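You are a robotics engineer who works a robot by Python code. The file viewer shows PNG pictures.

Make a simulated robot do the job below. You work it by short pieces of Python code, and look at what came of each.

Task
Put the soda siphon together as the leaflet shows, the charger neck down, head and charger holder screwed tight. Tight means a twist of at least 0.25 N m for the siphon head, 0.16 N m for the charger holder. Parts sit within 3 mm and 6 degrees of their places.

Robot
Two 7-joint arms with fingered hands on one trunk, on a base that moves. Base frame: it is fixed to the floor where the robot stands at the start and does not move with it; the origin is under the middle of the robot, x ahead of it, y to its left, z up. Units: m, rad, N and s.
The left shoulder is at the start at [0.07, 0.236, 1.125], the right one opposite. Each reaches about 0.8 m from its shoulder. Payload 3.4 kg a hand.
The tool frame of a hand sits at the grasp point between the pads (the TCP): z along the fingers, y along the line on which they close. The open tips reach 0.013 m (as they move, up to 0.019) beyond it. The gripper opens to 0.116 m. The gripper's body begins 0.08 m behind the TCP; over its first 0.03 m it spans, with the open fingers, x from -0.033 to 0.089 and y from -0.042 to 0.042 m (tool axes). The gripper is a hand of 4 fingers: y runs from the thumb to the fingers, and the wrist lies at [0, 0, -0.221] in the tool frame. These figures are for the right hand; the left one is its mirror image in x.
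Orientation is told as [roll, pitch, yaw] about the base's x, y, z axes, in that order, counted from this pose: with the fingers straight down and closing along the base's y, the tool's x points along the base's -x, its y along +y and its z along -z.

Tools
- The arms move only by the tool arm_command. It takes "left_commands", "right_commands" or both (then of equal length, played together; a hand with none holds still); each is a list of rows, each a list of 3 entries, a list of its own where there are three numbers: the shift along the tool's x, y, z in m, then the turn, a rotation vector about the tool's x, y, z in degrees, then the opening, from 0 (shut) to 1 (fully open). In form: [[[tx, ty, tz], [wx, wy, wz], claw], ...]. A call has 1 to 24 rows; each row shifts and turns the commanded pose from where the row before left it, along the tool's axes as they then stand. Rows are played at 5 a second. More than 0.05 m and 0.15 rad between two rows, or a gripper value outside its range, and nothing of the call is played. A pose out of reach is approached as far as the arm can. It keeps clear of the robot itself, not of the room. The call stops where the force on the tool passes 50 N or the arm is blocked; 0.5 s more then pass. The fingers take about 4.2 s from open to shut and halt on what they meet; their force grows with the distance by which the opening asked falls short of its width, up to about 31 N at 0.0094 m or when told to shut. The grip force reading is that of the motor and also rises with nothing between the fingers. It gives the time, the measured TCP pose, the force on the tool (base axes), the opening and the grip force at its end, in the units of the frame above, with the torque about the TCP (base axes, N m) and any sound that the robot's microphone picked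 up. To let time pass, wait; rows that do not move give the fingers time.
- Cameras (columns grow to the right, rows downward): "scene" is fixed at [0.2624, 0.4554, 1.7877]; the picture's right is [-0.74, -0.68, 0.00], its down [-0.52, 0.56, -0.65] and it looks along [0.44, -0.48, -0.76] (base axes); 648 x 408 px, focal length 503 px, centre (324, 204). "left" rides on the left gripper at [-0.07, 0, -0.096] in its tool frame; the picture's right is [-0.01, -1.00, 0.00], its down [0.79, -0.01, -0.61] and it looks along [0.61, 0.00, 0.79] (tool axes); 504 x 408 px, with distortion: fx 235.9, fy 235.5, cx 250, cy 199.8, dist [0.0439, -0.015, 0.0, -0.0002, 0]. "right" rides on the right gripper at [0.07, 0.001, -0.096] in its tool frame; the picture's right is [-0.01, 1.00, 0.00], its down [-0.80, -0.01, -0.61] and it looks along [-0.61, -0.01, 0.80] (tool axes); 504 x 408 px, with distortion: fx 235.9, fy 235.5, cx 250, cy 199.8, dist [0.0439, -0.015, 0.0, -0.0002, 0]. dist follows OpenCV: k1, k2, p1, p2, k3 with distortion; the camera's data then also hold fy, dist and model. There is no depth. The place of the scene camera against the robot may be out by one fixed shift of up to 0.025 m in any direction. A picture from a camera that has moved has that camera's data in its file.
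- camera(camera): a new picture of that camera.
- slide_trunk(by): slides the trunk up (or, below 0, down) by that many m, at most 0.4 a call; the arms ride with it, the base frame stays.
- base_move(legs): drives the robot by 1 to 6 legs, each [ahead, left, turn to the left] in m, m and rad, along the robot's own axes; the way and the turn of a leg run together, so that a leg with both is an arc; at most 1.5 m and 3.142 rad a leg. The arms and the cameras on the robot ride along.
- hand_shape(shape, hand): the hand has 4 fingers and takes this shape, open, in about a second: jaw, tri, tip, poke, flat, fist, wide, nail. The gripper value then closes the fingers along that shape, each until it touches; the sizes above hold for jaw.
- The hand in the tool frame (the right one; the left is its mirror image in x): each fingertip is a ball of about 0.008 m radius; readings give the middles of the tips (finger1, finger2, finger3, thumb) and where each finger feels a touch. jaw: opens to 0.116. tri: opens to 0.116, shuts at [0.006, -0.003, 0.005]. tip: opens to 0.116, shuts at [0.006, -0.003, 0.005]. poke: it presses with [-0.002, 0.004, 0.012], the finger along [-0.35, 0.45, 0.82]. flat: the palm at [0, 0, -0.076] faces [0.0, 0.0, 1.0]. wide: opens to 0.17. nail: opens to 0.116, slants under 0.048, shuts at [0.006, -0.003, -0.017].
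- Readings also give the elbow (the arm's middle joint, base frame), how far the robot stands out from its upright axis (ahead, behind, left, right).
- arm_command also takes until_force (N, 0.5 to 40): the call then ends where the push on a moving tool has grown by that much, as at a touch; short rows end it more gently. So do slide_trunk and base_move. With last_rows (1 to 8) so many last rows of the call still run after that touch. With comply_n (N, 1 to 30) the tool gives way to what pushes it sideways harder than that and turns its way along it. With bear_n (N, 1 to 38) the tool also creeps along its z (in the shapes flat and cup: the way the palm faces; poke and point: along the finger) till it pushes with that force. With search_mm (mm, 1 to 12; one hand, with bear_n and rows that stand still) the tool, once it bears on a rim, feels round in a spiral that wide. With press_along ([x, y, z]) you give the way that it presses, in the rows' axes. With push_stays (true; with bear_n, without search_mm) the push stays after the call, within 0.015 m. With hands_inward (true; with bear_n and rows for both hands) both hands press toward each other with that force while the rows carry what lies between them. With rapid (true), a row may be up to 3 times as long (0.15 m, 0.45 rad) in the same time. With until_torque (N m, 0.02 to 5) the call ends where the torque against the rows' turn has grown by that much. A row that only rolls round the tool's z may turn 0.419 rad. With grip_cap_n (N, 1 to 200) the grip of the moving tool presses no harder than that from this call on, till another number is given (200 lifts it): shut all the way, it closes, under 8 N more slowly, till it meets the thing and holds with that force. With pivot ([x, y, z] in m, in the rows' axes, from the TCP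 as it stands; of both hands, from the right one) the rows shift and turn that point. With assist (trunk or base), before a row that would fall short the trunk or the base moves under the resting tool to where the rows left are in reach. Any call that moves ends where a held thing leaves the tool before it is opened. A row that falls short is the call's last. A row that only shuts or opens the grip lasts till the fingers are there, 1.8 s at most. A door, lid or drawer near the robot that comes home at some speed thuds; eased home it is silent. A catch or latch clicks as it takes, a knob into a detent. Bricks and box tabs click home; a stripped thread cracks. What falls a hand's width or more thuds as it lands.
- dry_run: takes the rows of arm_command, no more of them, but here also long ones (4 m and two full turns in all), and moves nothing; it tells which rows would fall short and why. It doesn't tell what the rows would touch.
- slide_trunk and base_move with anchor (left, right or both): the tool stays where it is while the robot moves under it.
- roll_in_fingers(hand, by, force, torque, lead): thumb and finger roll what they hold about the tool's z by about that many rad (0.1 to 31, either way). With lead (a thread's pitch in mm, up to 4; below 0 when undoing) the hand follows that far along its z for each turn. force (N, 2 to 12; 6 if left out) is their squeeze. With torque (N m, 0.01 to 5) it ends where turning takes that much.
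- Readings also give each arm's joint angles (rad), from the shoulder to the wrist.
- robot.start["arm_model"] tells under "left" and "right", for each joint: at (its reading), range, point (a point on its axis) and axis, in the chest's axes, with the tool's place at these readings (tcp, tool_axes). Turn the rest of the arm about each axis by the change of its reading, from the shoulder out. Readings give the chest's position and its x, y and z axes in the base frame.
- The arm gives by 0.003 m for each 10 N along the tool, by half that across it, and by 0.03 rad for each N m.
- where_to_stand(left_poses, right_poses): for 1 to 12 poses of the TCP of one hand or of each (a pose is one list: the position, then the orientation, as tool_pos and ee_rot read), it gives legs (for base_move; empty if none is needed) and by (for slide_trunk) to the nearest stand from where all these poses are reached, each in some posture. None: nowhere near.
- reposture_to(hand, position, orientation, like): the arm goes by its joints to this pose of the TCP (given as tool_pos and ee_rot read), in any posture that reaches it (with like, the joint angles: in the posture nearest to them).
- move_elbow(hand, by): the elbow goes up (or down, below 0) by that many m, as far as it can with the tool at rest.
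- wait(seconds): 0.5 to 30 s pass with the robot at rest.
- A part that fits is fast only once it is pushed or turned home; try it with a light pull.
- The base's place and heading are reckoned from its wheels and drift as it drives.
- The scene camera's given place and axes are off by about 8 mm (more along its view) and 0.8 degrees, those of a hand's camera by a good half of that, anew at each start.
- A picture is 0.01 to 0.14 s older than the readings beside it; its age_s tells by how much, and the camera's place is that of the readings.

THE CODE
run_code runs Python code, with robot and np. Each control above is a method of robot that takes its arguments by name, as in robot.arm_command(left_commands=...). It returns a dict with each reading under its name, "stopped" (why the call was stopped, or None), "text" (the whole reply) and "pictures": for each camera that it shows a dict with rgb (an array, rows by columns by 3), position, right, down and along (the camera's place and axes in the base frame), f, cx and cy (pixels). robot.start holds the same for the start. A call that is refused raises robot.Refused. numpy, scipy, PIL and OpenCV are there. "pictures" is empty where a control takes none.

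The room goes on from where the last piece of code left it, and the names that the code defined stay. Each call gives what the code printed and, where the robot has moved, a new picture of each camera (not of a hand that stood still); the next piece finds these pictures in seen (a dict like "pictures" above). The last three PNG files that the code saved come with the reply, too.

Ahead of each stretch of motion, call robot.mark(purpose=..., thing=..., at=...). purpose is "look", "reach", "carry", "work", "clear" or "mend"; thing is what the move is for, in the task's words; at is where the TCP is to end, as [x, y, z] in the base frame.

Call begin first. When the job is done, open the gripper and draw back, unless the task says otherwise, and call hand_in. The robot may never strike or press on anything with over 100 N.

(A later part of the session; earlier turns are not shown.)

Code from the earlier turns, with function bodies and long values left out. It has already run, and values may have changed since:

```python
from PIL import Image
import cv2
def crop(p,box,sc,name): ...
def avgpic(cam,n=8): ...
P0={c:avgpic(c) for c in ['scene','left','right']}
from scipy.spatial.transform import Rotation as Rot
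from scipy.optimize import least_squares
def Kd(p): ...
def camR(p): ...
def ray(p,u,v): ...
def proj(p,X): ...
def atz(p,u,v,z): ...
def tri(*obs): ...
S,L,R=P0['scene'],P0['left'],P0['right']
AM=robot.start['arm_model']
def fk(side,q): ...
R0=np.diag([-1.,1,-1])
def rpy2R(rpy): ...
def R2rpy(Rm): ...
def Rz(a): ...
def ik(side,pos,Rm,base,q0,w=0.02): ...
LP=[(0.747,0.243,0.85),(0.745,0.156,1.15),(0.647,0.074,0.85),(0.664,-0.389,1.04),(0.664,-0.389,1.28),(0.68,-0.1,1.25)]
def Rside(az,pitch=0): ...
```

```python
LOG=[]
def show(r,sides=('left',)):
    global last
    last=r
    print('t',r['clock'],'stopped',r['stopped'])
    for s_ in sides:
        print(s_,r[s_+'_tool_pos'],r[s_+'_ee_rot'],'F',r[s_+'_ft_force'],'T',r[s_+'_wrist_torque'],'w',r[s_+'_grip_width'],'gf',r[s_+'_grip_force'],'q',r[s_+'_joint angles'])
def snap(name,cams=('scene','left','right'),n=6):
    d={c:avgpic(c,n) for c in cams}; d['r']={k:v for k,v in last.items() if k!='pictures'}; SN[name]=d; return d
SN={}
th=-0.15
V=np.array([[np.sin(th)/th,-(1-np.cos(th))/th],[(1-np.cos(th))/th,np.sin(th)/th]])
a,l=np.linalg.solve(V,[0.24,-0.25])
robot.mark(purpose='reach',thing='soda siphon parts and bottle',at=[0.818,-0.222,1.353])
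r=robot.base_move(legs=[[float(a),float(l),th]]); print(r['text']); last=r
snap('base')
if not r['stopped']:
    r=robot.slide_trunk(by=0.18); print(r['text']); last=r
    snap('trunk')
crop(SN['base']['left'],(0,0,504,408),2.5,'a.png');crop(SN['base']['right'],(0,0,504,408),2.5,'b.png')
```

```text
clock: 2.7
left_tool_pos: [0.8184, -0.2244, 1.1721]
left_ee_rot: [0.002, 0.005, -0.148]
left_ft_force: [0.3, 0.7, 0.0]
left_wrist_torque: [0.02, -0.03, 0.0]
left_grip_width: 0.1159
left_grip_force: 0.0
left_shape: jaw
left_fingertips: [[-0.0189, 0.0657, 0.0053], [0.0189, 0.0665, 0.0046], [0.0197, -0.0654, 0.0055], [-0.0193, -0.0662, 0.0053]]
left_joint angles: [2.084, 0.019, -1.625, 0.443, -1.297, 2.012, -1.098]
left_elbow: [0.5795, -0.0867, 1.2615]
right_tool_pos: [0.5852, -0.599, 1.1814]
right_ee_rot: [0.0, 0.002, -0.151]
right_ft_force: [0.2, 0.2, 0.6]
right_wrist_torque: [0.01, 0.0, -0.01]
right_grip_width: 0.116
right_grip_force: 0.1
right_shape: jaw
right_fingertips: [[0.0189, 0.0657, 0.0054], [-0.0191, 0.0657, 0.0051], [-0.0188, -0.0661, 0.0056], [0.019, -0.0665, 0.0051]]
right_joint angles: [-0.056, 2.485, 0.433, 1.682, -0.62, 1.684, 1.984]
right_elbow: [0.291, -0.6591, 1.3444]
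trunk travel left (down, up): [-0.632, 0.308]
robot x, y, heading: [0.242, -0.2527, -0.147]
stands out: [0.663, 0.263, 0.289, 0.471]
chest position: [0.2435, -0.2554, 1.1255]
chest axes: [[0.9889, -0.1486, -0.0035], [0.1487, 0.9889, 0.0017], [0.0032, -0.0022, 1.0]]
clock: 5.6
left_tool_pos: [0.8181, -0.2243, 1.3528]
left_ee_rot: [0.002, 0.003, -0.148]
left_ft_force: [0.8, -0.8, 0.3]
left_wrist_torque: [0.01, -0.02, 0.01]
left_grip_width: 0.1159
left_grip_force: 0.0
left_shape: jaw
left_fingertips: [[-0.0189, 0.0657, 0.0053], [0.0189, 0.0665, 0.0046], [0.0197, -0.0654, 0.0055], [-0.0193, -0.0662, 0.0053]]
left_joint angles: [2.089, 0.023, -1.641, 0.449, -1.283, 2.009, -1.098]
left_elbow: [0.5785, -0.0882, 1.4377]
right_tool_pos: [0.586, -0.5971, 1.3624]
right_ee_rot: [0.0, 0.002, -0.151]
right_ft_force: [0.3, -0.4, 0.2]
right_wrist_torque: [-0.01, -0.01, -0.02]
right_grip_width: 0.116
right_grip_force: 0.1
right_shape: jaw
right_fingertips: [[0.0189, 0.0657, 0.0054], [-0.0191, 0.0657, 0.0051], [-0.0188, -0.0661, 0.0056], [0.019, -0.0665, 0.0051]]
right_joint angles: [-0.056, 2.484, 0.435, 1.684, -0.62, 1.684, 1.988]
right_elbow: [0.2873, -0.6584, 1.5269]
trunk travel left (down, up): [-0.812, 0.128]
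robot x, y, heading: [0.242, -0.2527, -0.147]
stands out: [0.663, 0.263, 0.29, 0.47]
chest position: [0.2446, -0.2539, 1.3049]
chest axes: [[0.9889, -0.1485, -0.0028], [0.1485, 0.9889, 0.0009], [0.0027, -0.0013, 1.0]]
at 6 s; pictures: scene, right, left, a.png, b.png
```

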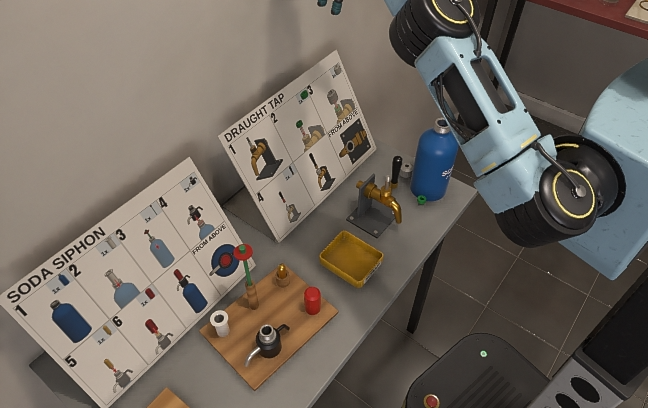

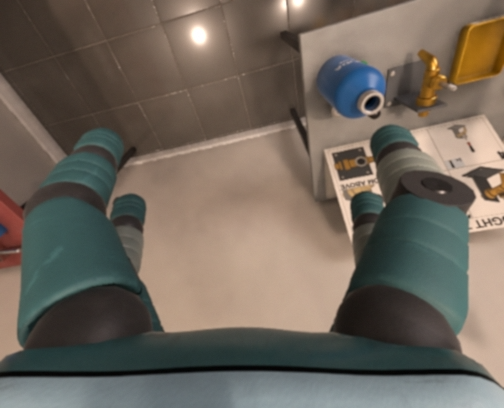

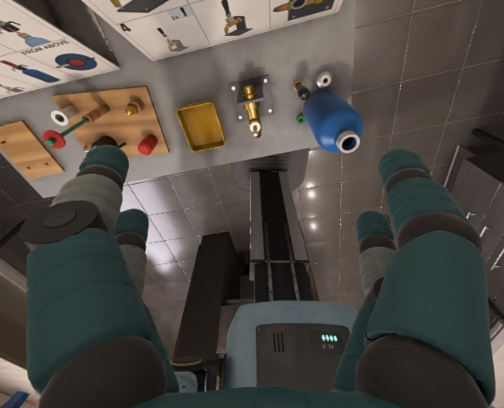

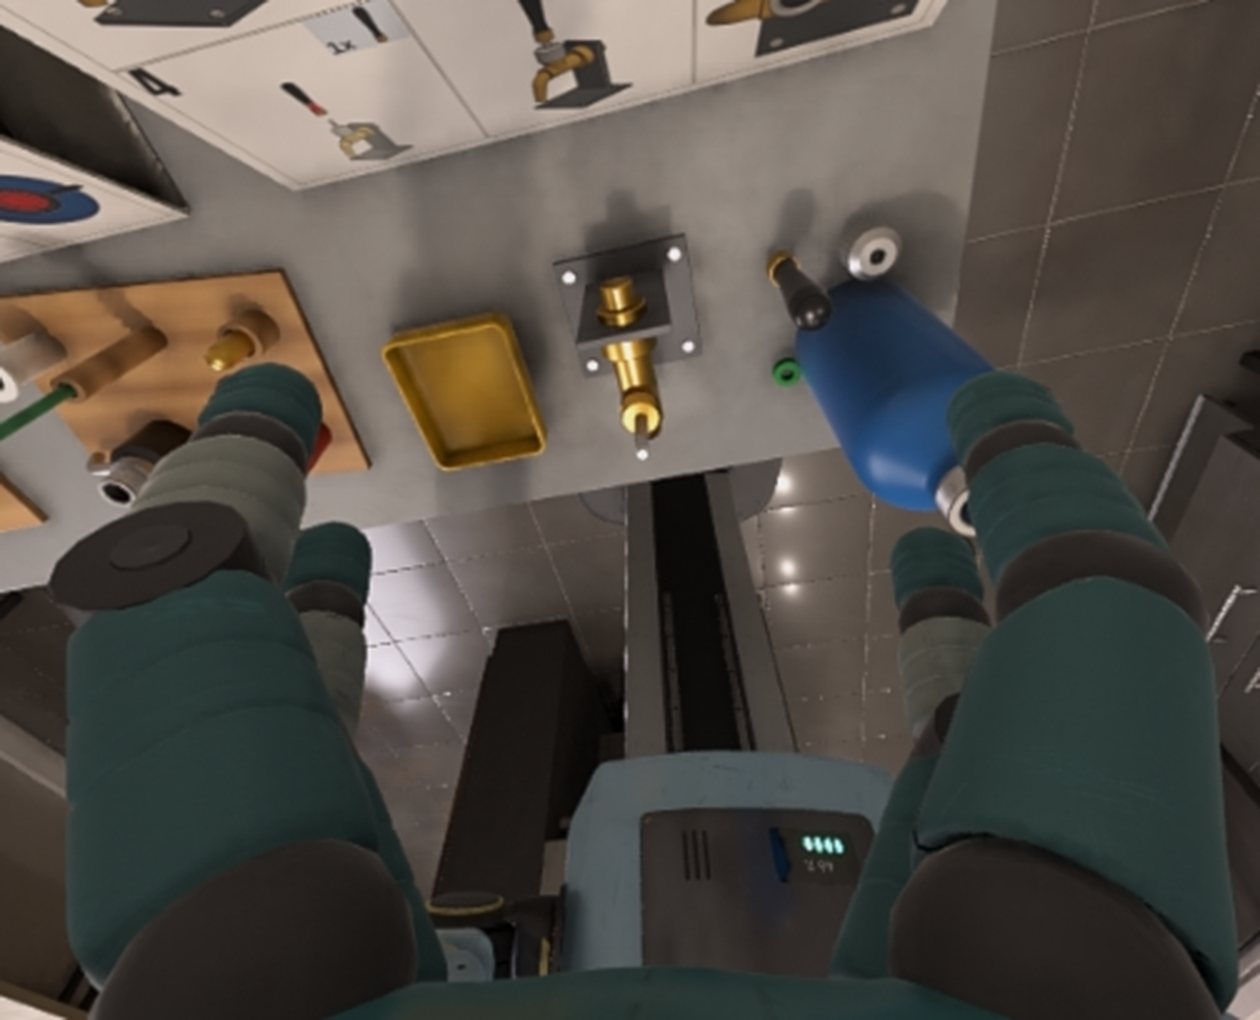

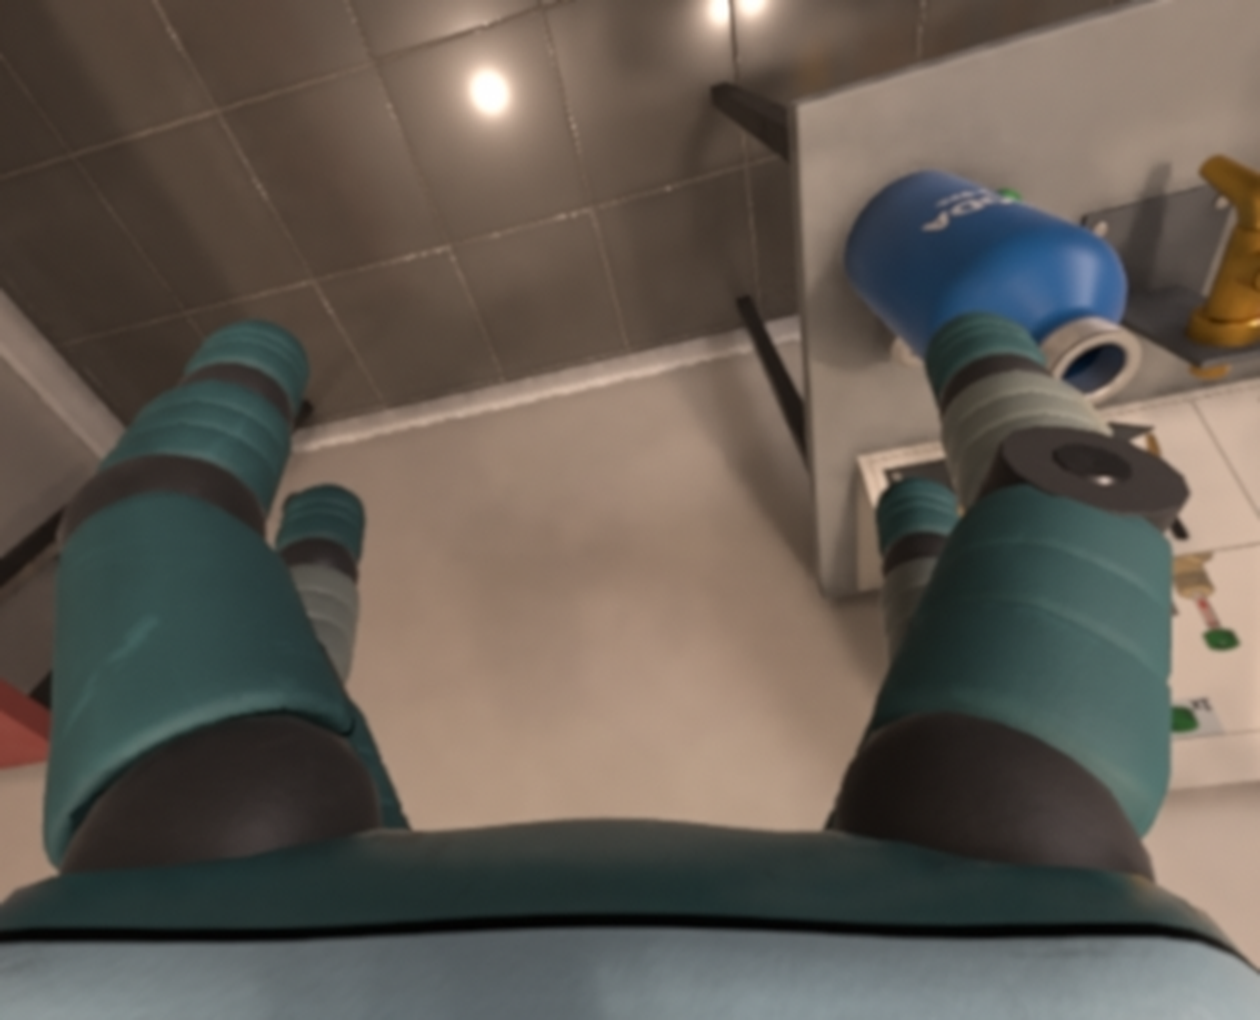

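```python
from PIL import ImageDraw
def zoom(p,box,sc,name=None,pts=None,lines=None,step=10,gain=1.0):
    a=p['rgb'] if gain==1 else np.clip(255*(p['rgb']/255.)**(1/gain),0,255).astype(np.uint8)
    im=Image.fromarray(a).crop(box); im=im.resize((int(im.width*sc),int(im.height*sc)),Image.BICUBIC)
    d=ImageDraw.Draw(im)
    for u in range(-(-box[0]//step)*step,box[2],step):
        X=(u-box[0])*sc; d.line([(X,0),(X,6)],fill=(255,255,0)); d.text((X+2,6),str(u),fill=(255,255,0))
    for v in range(-(-box[1]//step)*step,box[3],step):
        Y=(v-box[1])*sc; d.line([(0,Y),(6,Y)],fill=(255,255,0)); d.text((8,Y-4),str(v),fill=(255,255,0))
    if pts is not None:
        for u,v in np.atleast_2d(pts):
            X,Y=(u-box[0])*sc,(v-box[1])*sc; d.line([(X-4,Y),(X+4,Y)],fill=(0,255,255)); d.line([(X,Y-4),(X,Y+4)],fill=(0,255,255))
    for ln in (lines or []):
        d.line([((u-box[0])*sc,(v-box[1])*sc) for u,v in ln],fill=(0,255,255))
    if name: im.save(name)
    return im
def mont(ims,name,vert=False):
    if vert:
        W=max(i.width for i in ims);H=sum(i.height for i in ims)
    else:
        W=sum(i.width for i in ims);H=max(i.height for i in ims)
    o=Image.new('RGB',(W,H));x=0
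    for i in ims:
        o.paste(i,(0,x) if vert else (x,0)); x+=i.height if vert else i.width
    o.save(name)
T=SN['trunk'];B=SN['base']
zoom(T['left'],(20,60,220,190),7,'a.png')
zoom(T['left'],(210,50,390,170),7,'b.png')
zoom(T['right'],(280,10,504,160),6,'c.png')
```

```text
at 6 s; pictures: a.png, b.png, c.png
```

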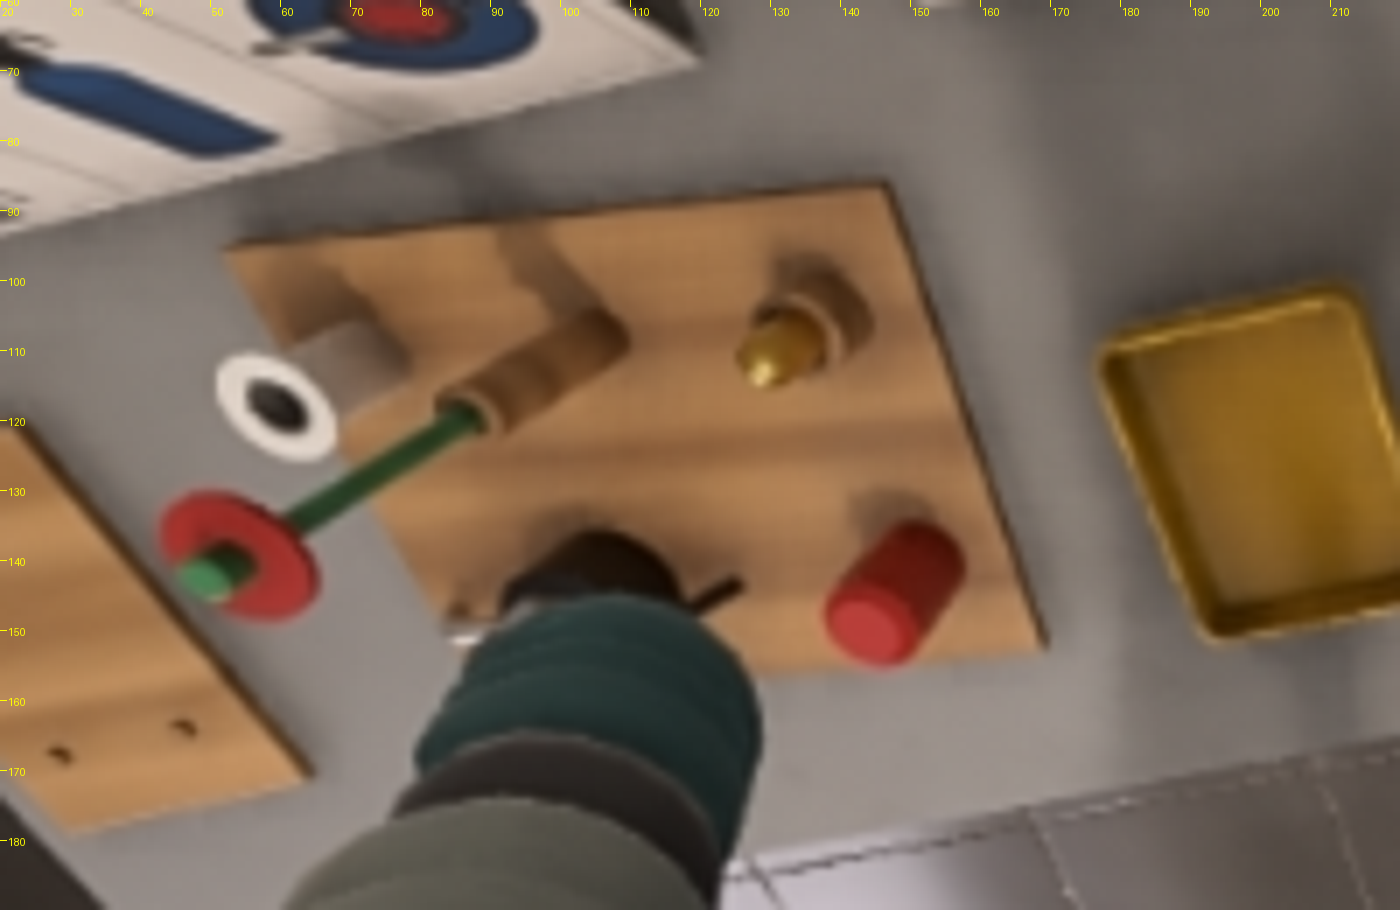

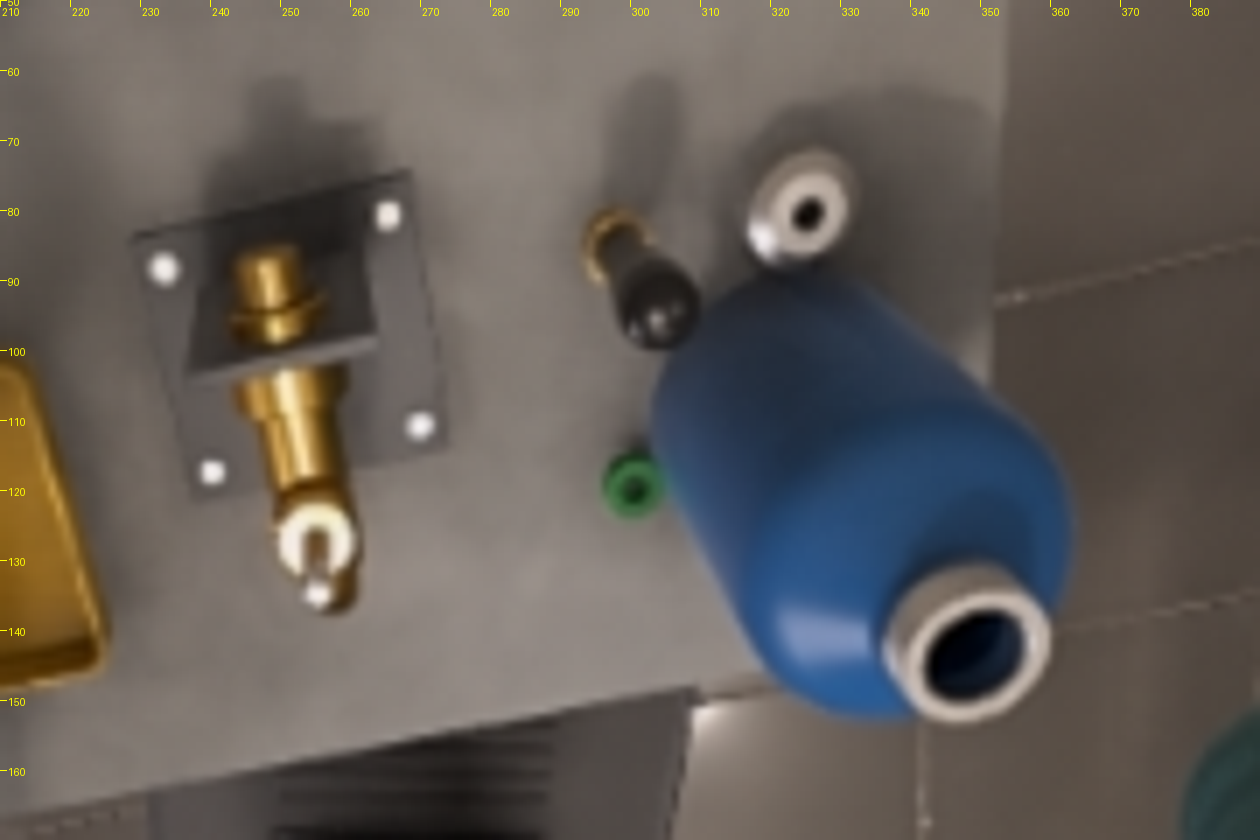

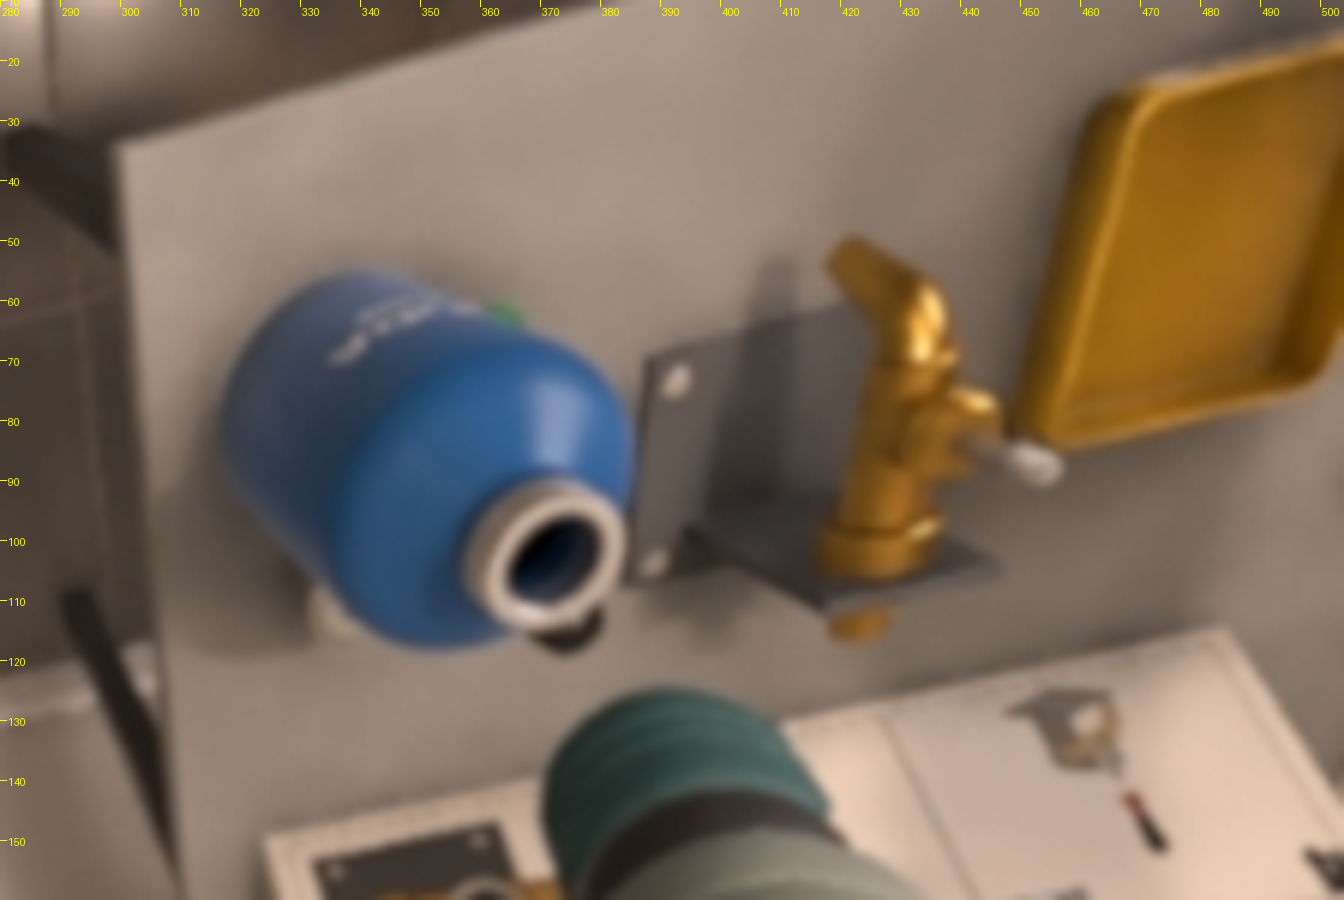

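```python
zoom(T['scene'],(190,230,350,400),7,'a.png')
zoom(T['scene'],(310,130,490,250),7,'b.png')
zoom(B['left'],(200,70,400,220),6,'c.png')
```

```text
at 6 s; pictures: a.png, b.png, c.png
```

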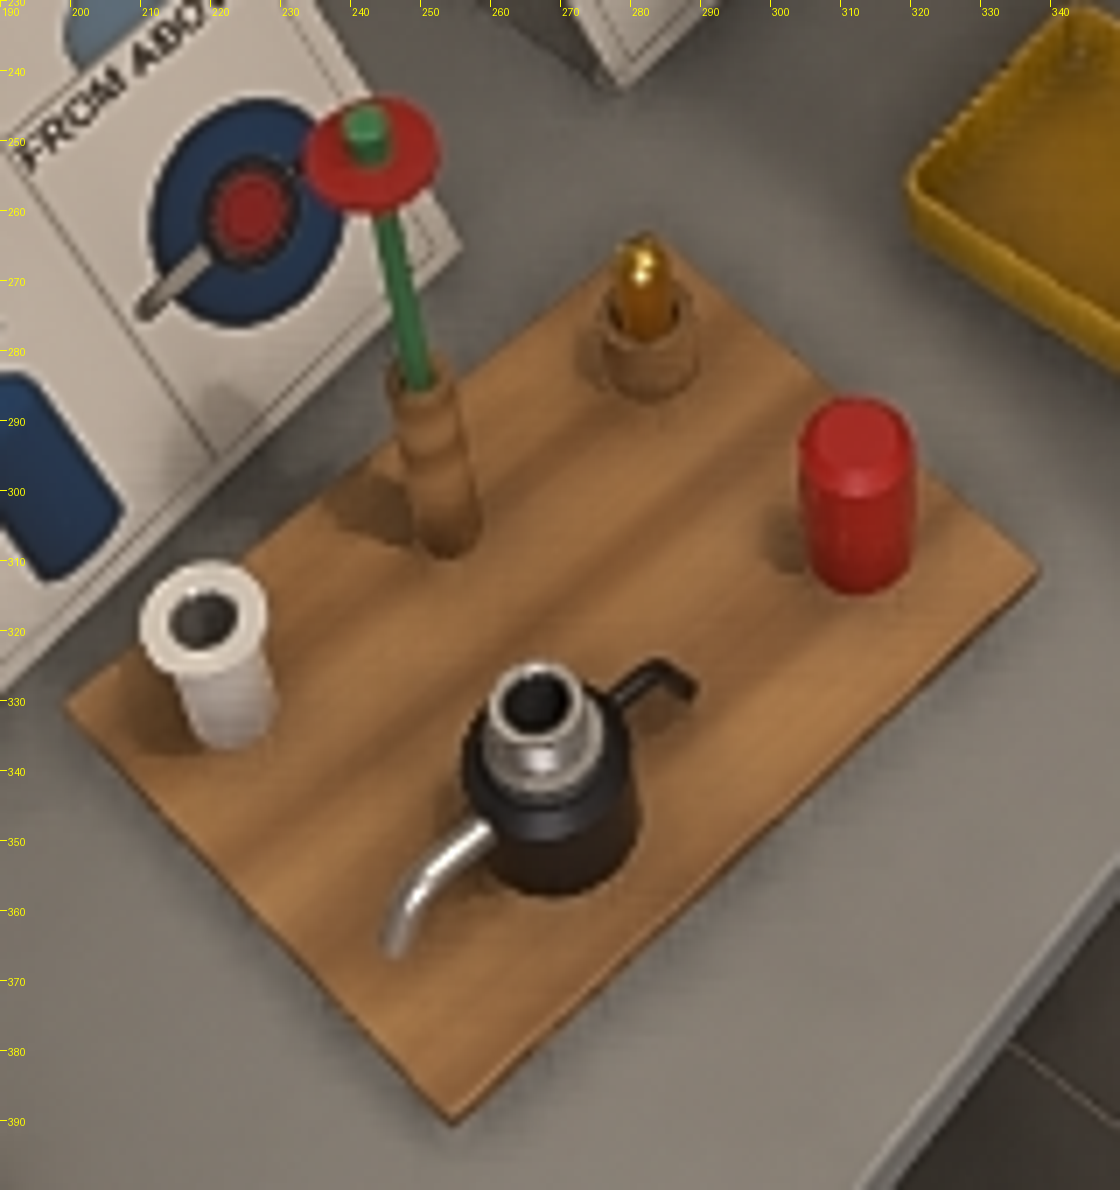

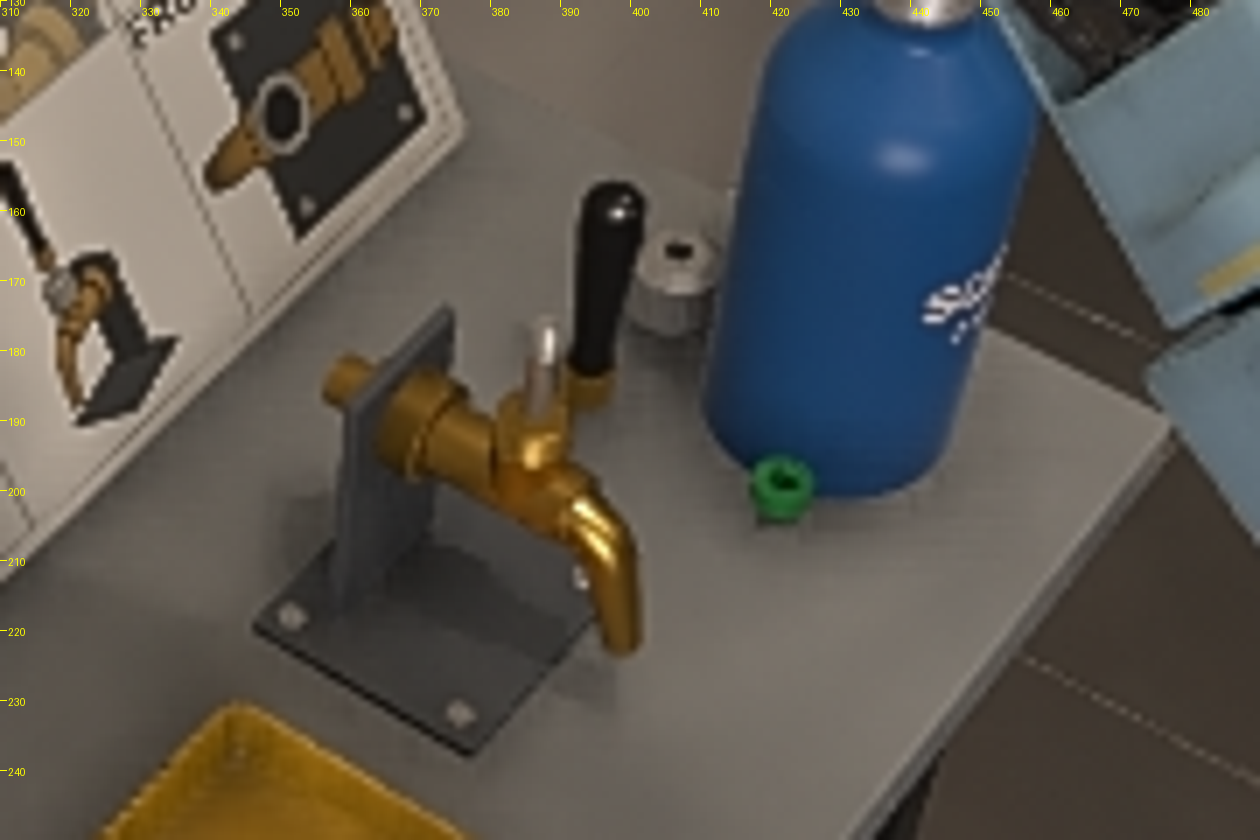

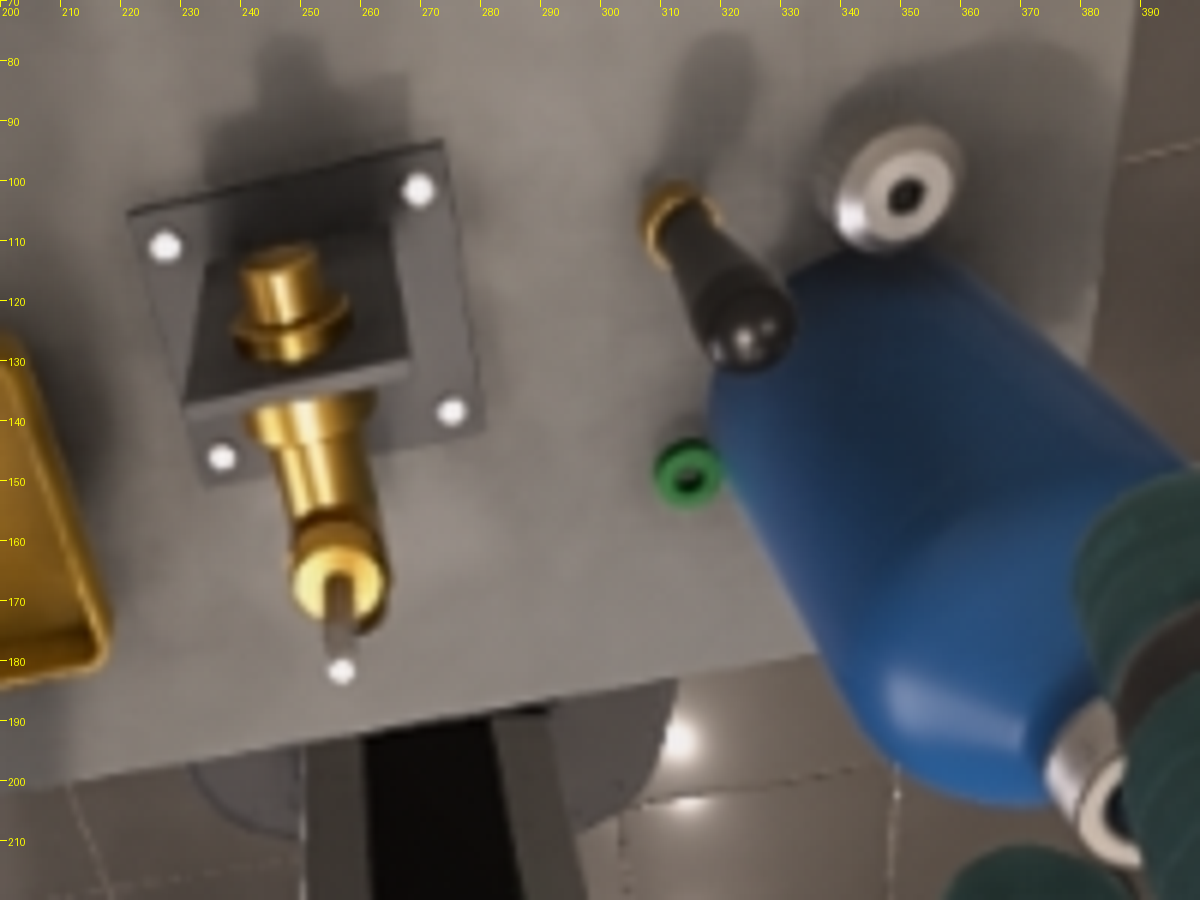

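```python
VIEWS={'S':('scene',S),'L0':('left',L),'R0':('right',R),'LB':('left',B['left']),'RB':('right',B['right']),'LT':('left',T['left']),'RT':('right',T['right'])}
OBS=[]
def add(view,org,sc,sig=0.4,**k):
    for n,(X,Y) in k.items(): OBS.append((view,n,org[0]+X/sc,org[1]+Y/sc,sig))
add('S',(190,230),7,bFL=(65,706),bNL=(452,1124),bNR=(1040,568),sleeve=(204,618),rtop=(365,125),rdisc=(371,153),head=(536,702),holder=(856,438),lf1=(462,246),lf2=(622,91))
add('S',(310,130),7,sFL=(291,616),sNL=(459,713),nut=(679,250),green=(783,481),stem=(545,322),lf3=(467,130))
add('S',(370,100),8,mouth=(586,186),tcR=(859,720))
add('LT',(20,60),7,bFL=(222,249),bFR=(885,185),bNR=(1045,650),sleeve=(277,407),rtop=(204,580),rdisc=(239,557),holder=(868,625),lf1=(702,64))
add('LT',(210,50),7,sFL=(164,268),sFR=(388,215),sNL=(212,471),sNR=(420,425),nut=(807,214),green=(634,488),stem=(318,595),mouth=(974,655))
add('RT',(280,10),6,mouth=(555,558),tcR=(118,148),sNR=(677,381),sFR=(653,563),stem=(1046,468),lf2=(1224,626),lf3=(263,838))
add('LB',(200,70),6,sFL=(165,246),sFR=(418,190),sNL=(222,457),sNR=(451,411),nut=(905,195),green=(689,478),stem=(341,671))
add('LB',(0,0),2.5,0.7,bFR=(281,271),bNR=(368,468),head=(116,491),lf1=(189,214),lf2=(296,190),lf3=(932,25))
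add('RB',(0,0),2.5,0.7,mouth=(1095,368),tcR=(796,105),lf3=(857,456))
add('L0',(0,0),3,0.6,bNL=(425,87),bNR=(886,117))
add('R0',(150,130),3.5,0.6,mouth=(152,483),tcR=(62,96),green=(284,214),bNL=(1230,143),rtop=(1180,566),head=(1160,266),sNR=(395,241),sNL=(506,233),sFR=(399,316),sFL=(504,308))
SIGC={'scene':(0.015,0.012),'left':(0.003,0.005),'right':(0.003,0.005)}
def corr(p,c,odo=None):
    Rc=camR(p); pos=np.array(p['position'])+Rc@c[:3]; Rn=Rc@Rot.from_rotvec(c[3:]).as_matrix()
    if odo is not None:
        pos=Rz(odo[2])@pos+[odo[0],odo[1],0]; Rn=Rz(odo[2])@Rn
    q=dict(p); q.update(position=pos,right=Rn[:,0],down=Rn[:,1],along=Rn[:,2]); return q
EXTRA=[]
SAMEZ=[('bFL','bFR'),('bFL','bNL'),('bFL','bNR'),('sFL','sFR'),('sFL','sNL'),('sFL','sNR'),('lf1','lf2'),('lf1','lf3')]
def bundle(verbose=True):
    global CAL,PT,CV
    names=sorted({o[1] for o in OBS}); vs=list(VIEWS); cams=['scene','left','right']
    X0=[tri(*[(VIEWS[o[0]][1],o[2],o[3]) for o in OBS if o[1]==n])[0] for n in names]
    x0=np.r_[np.zeros(21+6*len(vs)),np.ravel(X0)]
    byv={v:[o for o in OBS if o[0]==v] for v in vs}
    def un(x):
        cal={c:x[6*i:6*i+6] for i,c in enumerate(cams)}; odo=x[18:21]; pv=x[21:21+6*len(vs)].reshape(-1,6)
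        pts=dict(zip(names,x[21+6*len(vs):].reshape(-1,3)))
        cv={v:corr(VIEWS[v][1],cal[VIEWS[v][0]]+pv[i],odo if v in('L0','R0') else None) for i,v in enumerate(vs)}
        return cal,odo,pv,pts,cv
    def f(x):
        cal,odo,pv,pts,cv=un(x); res=[]
        for v in vs:
            o=byv[v]
            if o: res.append(((np.atleast_2d(proj(cv[v],[pts[a[1]] for a in o]))-[a[2:4] for a in o])/np.array([[a[4]] for a in o])).ravel())
        for c in cams: res+= [cal[c][:3]/SIGC[c][0],cal[c][3:]/SIGC[c][1]]
        res+=[odo/[0.005,0.005,0.01],(pv[:,:3]/0.0003).ravel(),(pv[:,3:]/0.001).ravel()]
        res.append([(pts[a][2]-pts[b][2])/0.0002 for a,b in SAMEZ])
        for e in EXTRA: res.append(np.ravel(e(cal,pts,cv)))
        return np.concatenate(res)
    r=least_squares(f,x0,x_scale=1e-3,loss='soft_l1',f_scale=2)
    CAL,odo,pv,PT,CV=un(r.x)
    sd=np.sqrt(np.diag(np.linalg.inv(r.jac.T@r.jac)))
    print('cost',r.cost,'n',len(OBS)*2,'odo',odo)
    for i,c in enumerate(cams): print(c,CAL[c],sd[6*i:6*i+6])
    if verbose:
        for i,n in enumerate(names): print(n,PT[n],sd[21+6*len(vs)+3*i:][:3])
    for o in OBS:
        e=proj(CV[o[0]],PT[o[1]])-o[2:4]
        if np.abs(e).max()>0.8: print('  res',o[:2],e.round(2))
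bundle()
```

```text
cost 16.72756679774799 n 138 odo [-0.0026  0.0033  0.0009]
scene [-0.0107 -0.0005 -0.0066  0.0043  0.0011  0.0034] [0.0051 0.0051 0.0054 0.0039 0.0039 0.0035]
left [-0.0016 -0.0027  0.0023  0.0008  0.0008 -0.0027] [0.0025 0.0026 0.0026 0.003  0.0031 0.0031]
right [-0.002   0.0014 -0.003  -0.0071  0.0014  0.0037] [0.0025 0.0025 0.0026 0.003  0.0031 0.0032]
bFL [0.7955 0.2832 0.804 ] [0.0037 0.0042 0.0036]
bFR [0.7866 0.0414 0.804 ] [0.0032 0.0034 0.0036]
bNL [0.6151 0.2892 0.804 ] [0.0037 0.0041 0.0036]
bNR [0.6068 0.048  0.804 ] [0.0032 0.0034 0.0035]
green [ 0.6571 -0.3354  0.8143] [0.0028 0.0027 0.0035]
head [0.6574 0.2074 0.8809] [0.0034 0.0039 0.0033]
holder [0.6538 0.0805 0.8701] [0.0032 0.0034 0.0035]
lf1 [0.8302 0.0875 0.8026] [0.0033 0.0036 0.0035]
lf2 [0.836  0.0064 0.8026] [0.0031 0.0034 0.0035]
lf3 [ 0.868  -0.4155  0.8026] [0.0029 0.0028 0.0035]
mouth [ 0.6744 -0.3915  1.023 ] [0.0025 0.0025 0.0028]
nut [ 0.7475 -0.3892  0.8339] [0.0028 0.0028 0.0037]
rdisc [0.7516 0.1631 1.0113] [0.0032 0.0036 0.0031]
rtop [0.7511 0.1635 1.0249] [0.0032 0.0036 0.003 ]
sFL [ 0.7551 -0.1711  0.8054] [0.0029 0.0029 0.0034]
sFR [ 0.7613 -0.2518  0.8054] [0.0028 0.0028 0.0034]
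sNL [ 0.6825 -0.1768  0.8054] [0.0029 0.0029 0.0034]
sNR [ 0.6886 -0.2568  0.8054] [0.0028 0.0027 0.0034]
sleeve [0.7547 0.2493 0.8652] [0.0035 0.004  0.0036]
stem [ 0.6935 -0.2166  0.9657] [0.0027 0.0026 0.003 ]
tcR [ 0.5729 -0.4773  0.7943] [0.0029 0.0027 0.0037]
  res ('LB', 'head') [0.01 0.81]
  res ('R0', 'bNL') [ 1.05 -0.44]
at 6 s; pictures: none, as the robot has not moved
```

```python
def circ(p,c,r,z=None,Rm=None,n=40):
    c=np.array(c,float).copy()
    if z is not None: c=np.array([c[0],c[1],z])
    a=np.linspace(0,2*np.pi,n); d=np.c_[np.cos(a),np.sin(a),0*a]*r
    if Rm is not None: d=d@Rm.T
    return proj(p,c+d)
def sph(p,c,r):
    d=np.array(c)-p['position'];d/=np.linalg.norm(d);x=np.cross(d,[0.3,0.2,1]);x/=np.linalg.norm(x)
    return circ(p,c,r,Rm=np.array([x,np.cross(d,x),d]).T)
def C(cam,p): return corr(p,CAL[cam])
def tipsW(r,side): return np.array(r[side+'_tool_pos'])+np.array(r[side+'_fingertips'])@rpy2R(r[side+'_ee_rot']).T
Sc=C('scene',T['scene']);Lc=CV['LT']
ch=tri((Sc,190+645/7,230+258/7),(Lc,20+764/7,60+362/7));print('charger',ch); ch=ch[0]
def model(p):
    return [circ(p,PT['sleeve'],0.019),circ(p,PT['sleeve'],0.010),circ(p,PT['sleeve'],0.014,0.804),
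      circ(p,PT['rdisc'],0.019),circ(p,PT['rtop'],0.0055),circ(p,PT['rtop'],0.0115,0.804),circ(p,PT['rtop'],0.0115,0.894),
      circ(p,PT['head'],0.0135),circ(p,PT['head'],0.0095),circ(p,PT['head'],0.017,0.865),circ(p,PT['head'],0.025,0.849),circ(p,PT['head'],0.026,0.804),
      circ(p,PT['holder'],0.0175,0.864),circ(p,PT['holder'],0.0175,0.804),sph(p,ch,0.009),circ(p,ch,0.015,0.804),circ(p,ch,0.015,0.83),
      circ(p,PT['mouth'],0.021),circ(p,PT['mouth'],0.015),circ(p,PT['mouth'],0.049,0.805),circ(p,PT['mouth'],0.049,0.96)]
mont([zoom(Sc,(190,230,330,380),6,lines=model(Sc)),zoom(CV['S'],(400,110,470,210),9,lines=model(CV['S']))],'a.png')
mont([zoom(Lc,(30,80,170,170),7,lines=model(Lc)),zoom(Lc,(290,75,370,165),7,lines=model(Lc))],'b.png')
Rc=CV['RT']
mont([zoom(Lc,(60,130,450,250),4,lines=[sph(Lc,t,0.008) for t in tipsW(T['r'],'left')]),zoom(Rc,(60,115,450,235),4,lines=[sph(Rc,t,0.008) for t in tipsW(T['r'],'right')])],'c.png',True)
```

```text
charger (array([0.7485, 0.0769, 0.8669]), [0.0007, 0.0007])
at 6 s; pictures: a.png, b.png, c.png
```

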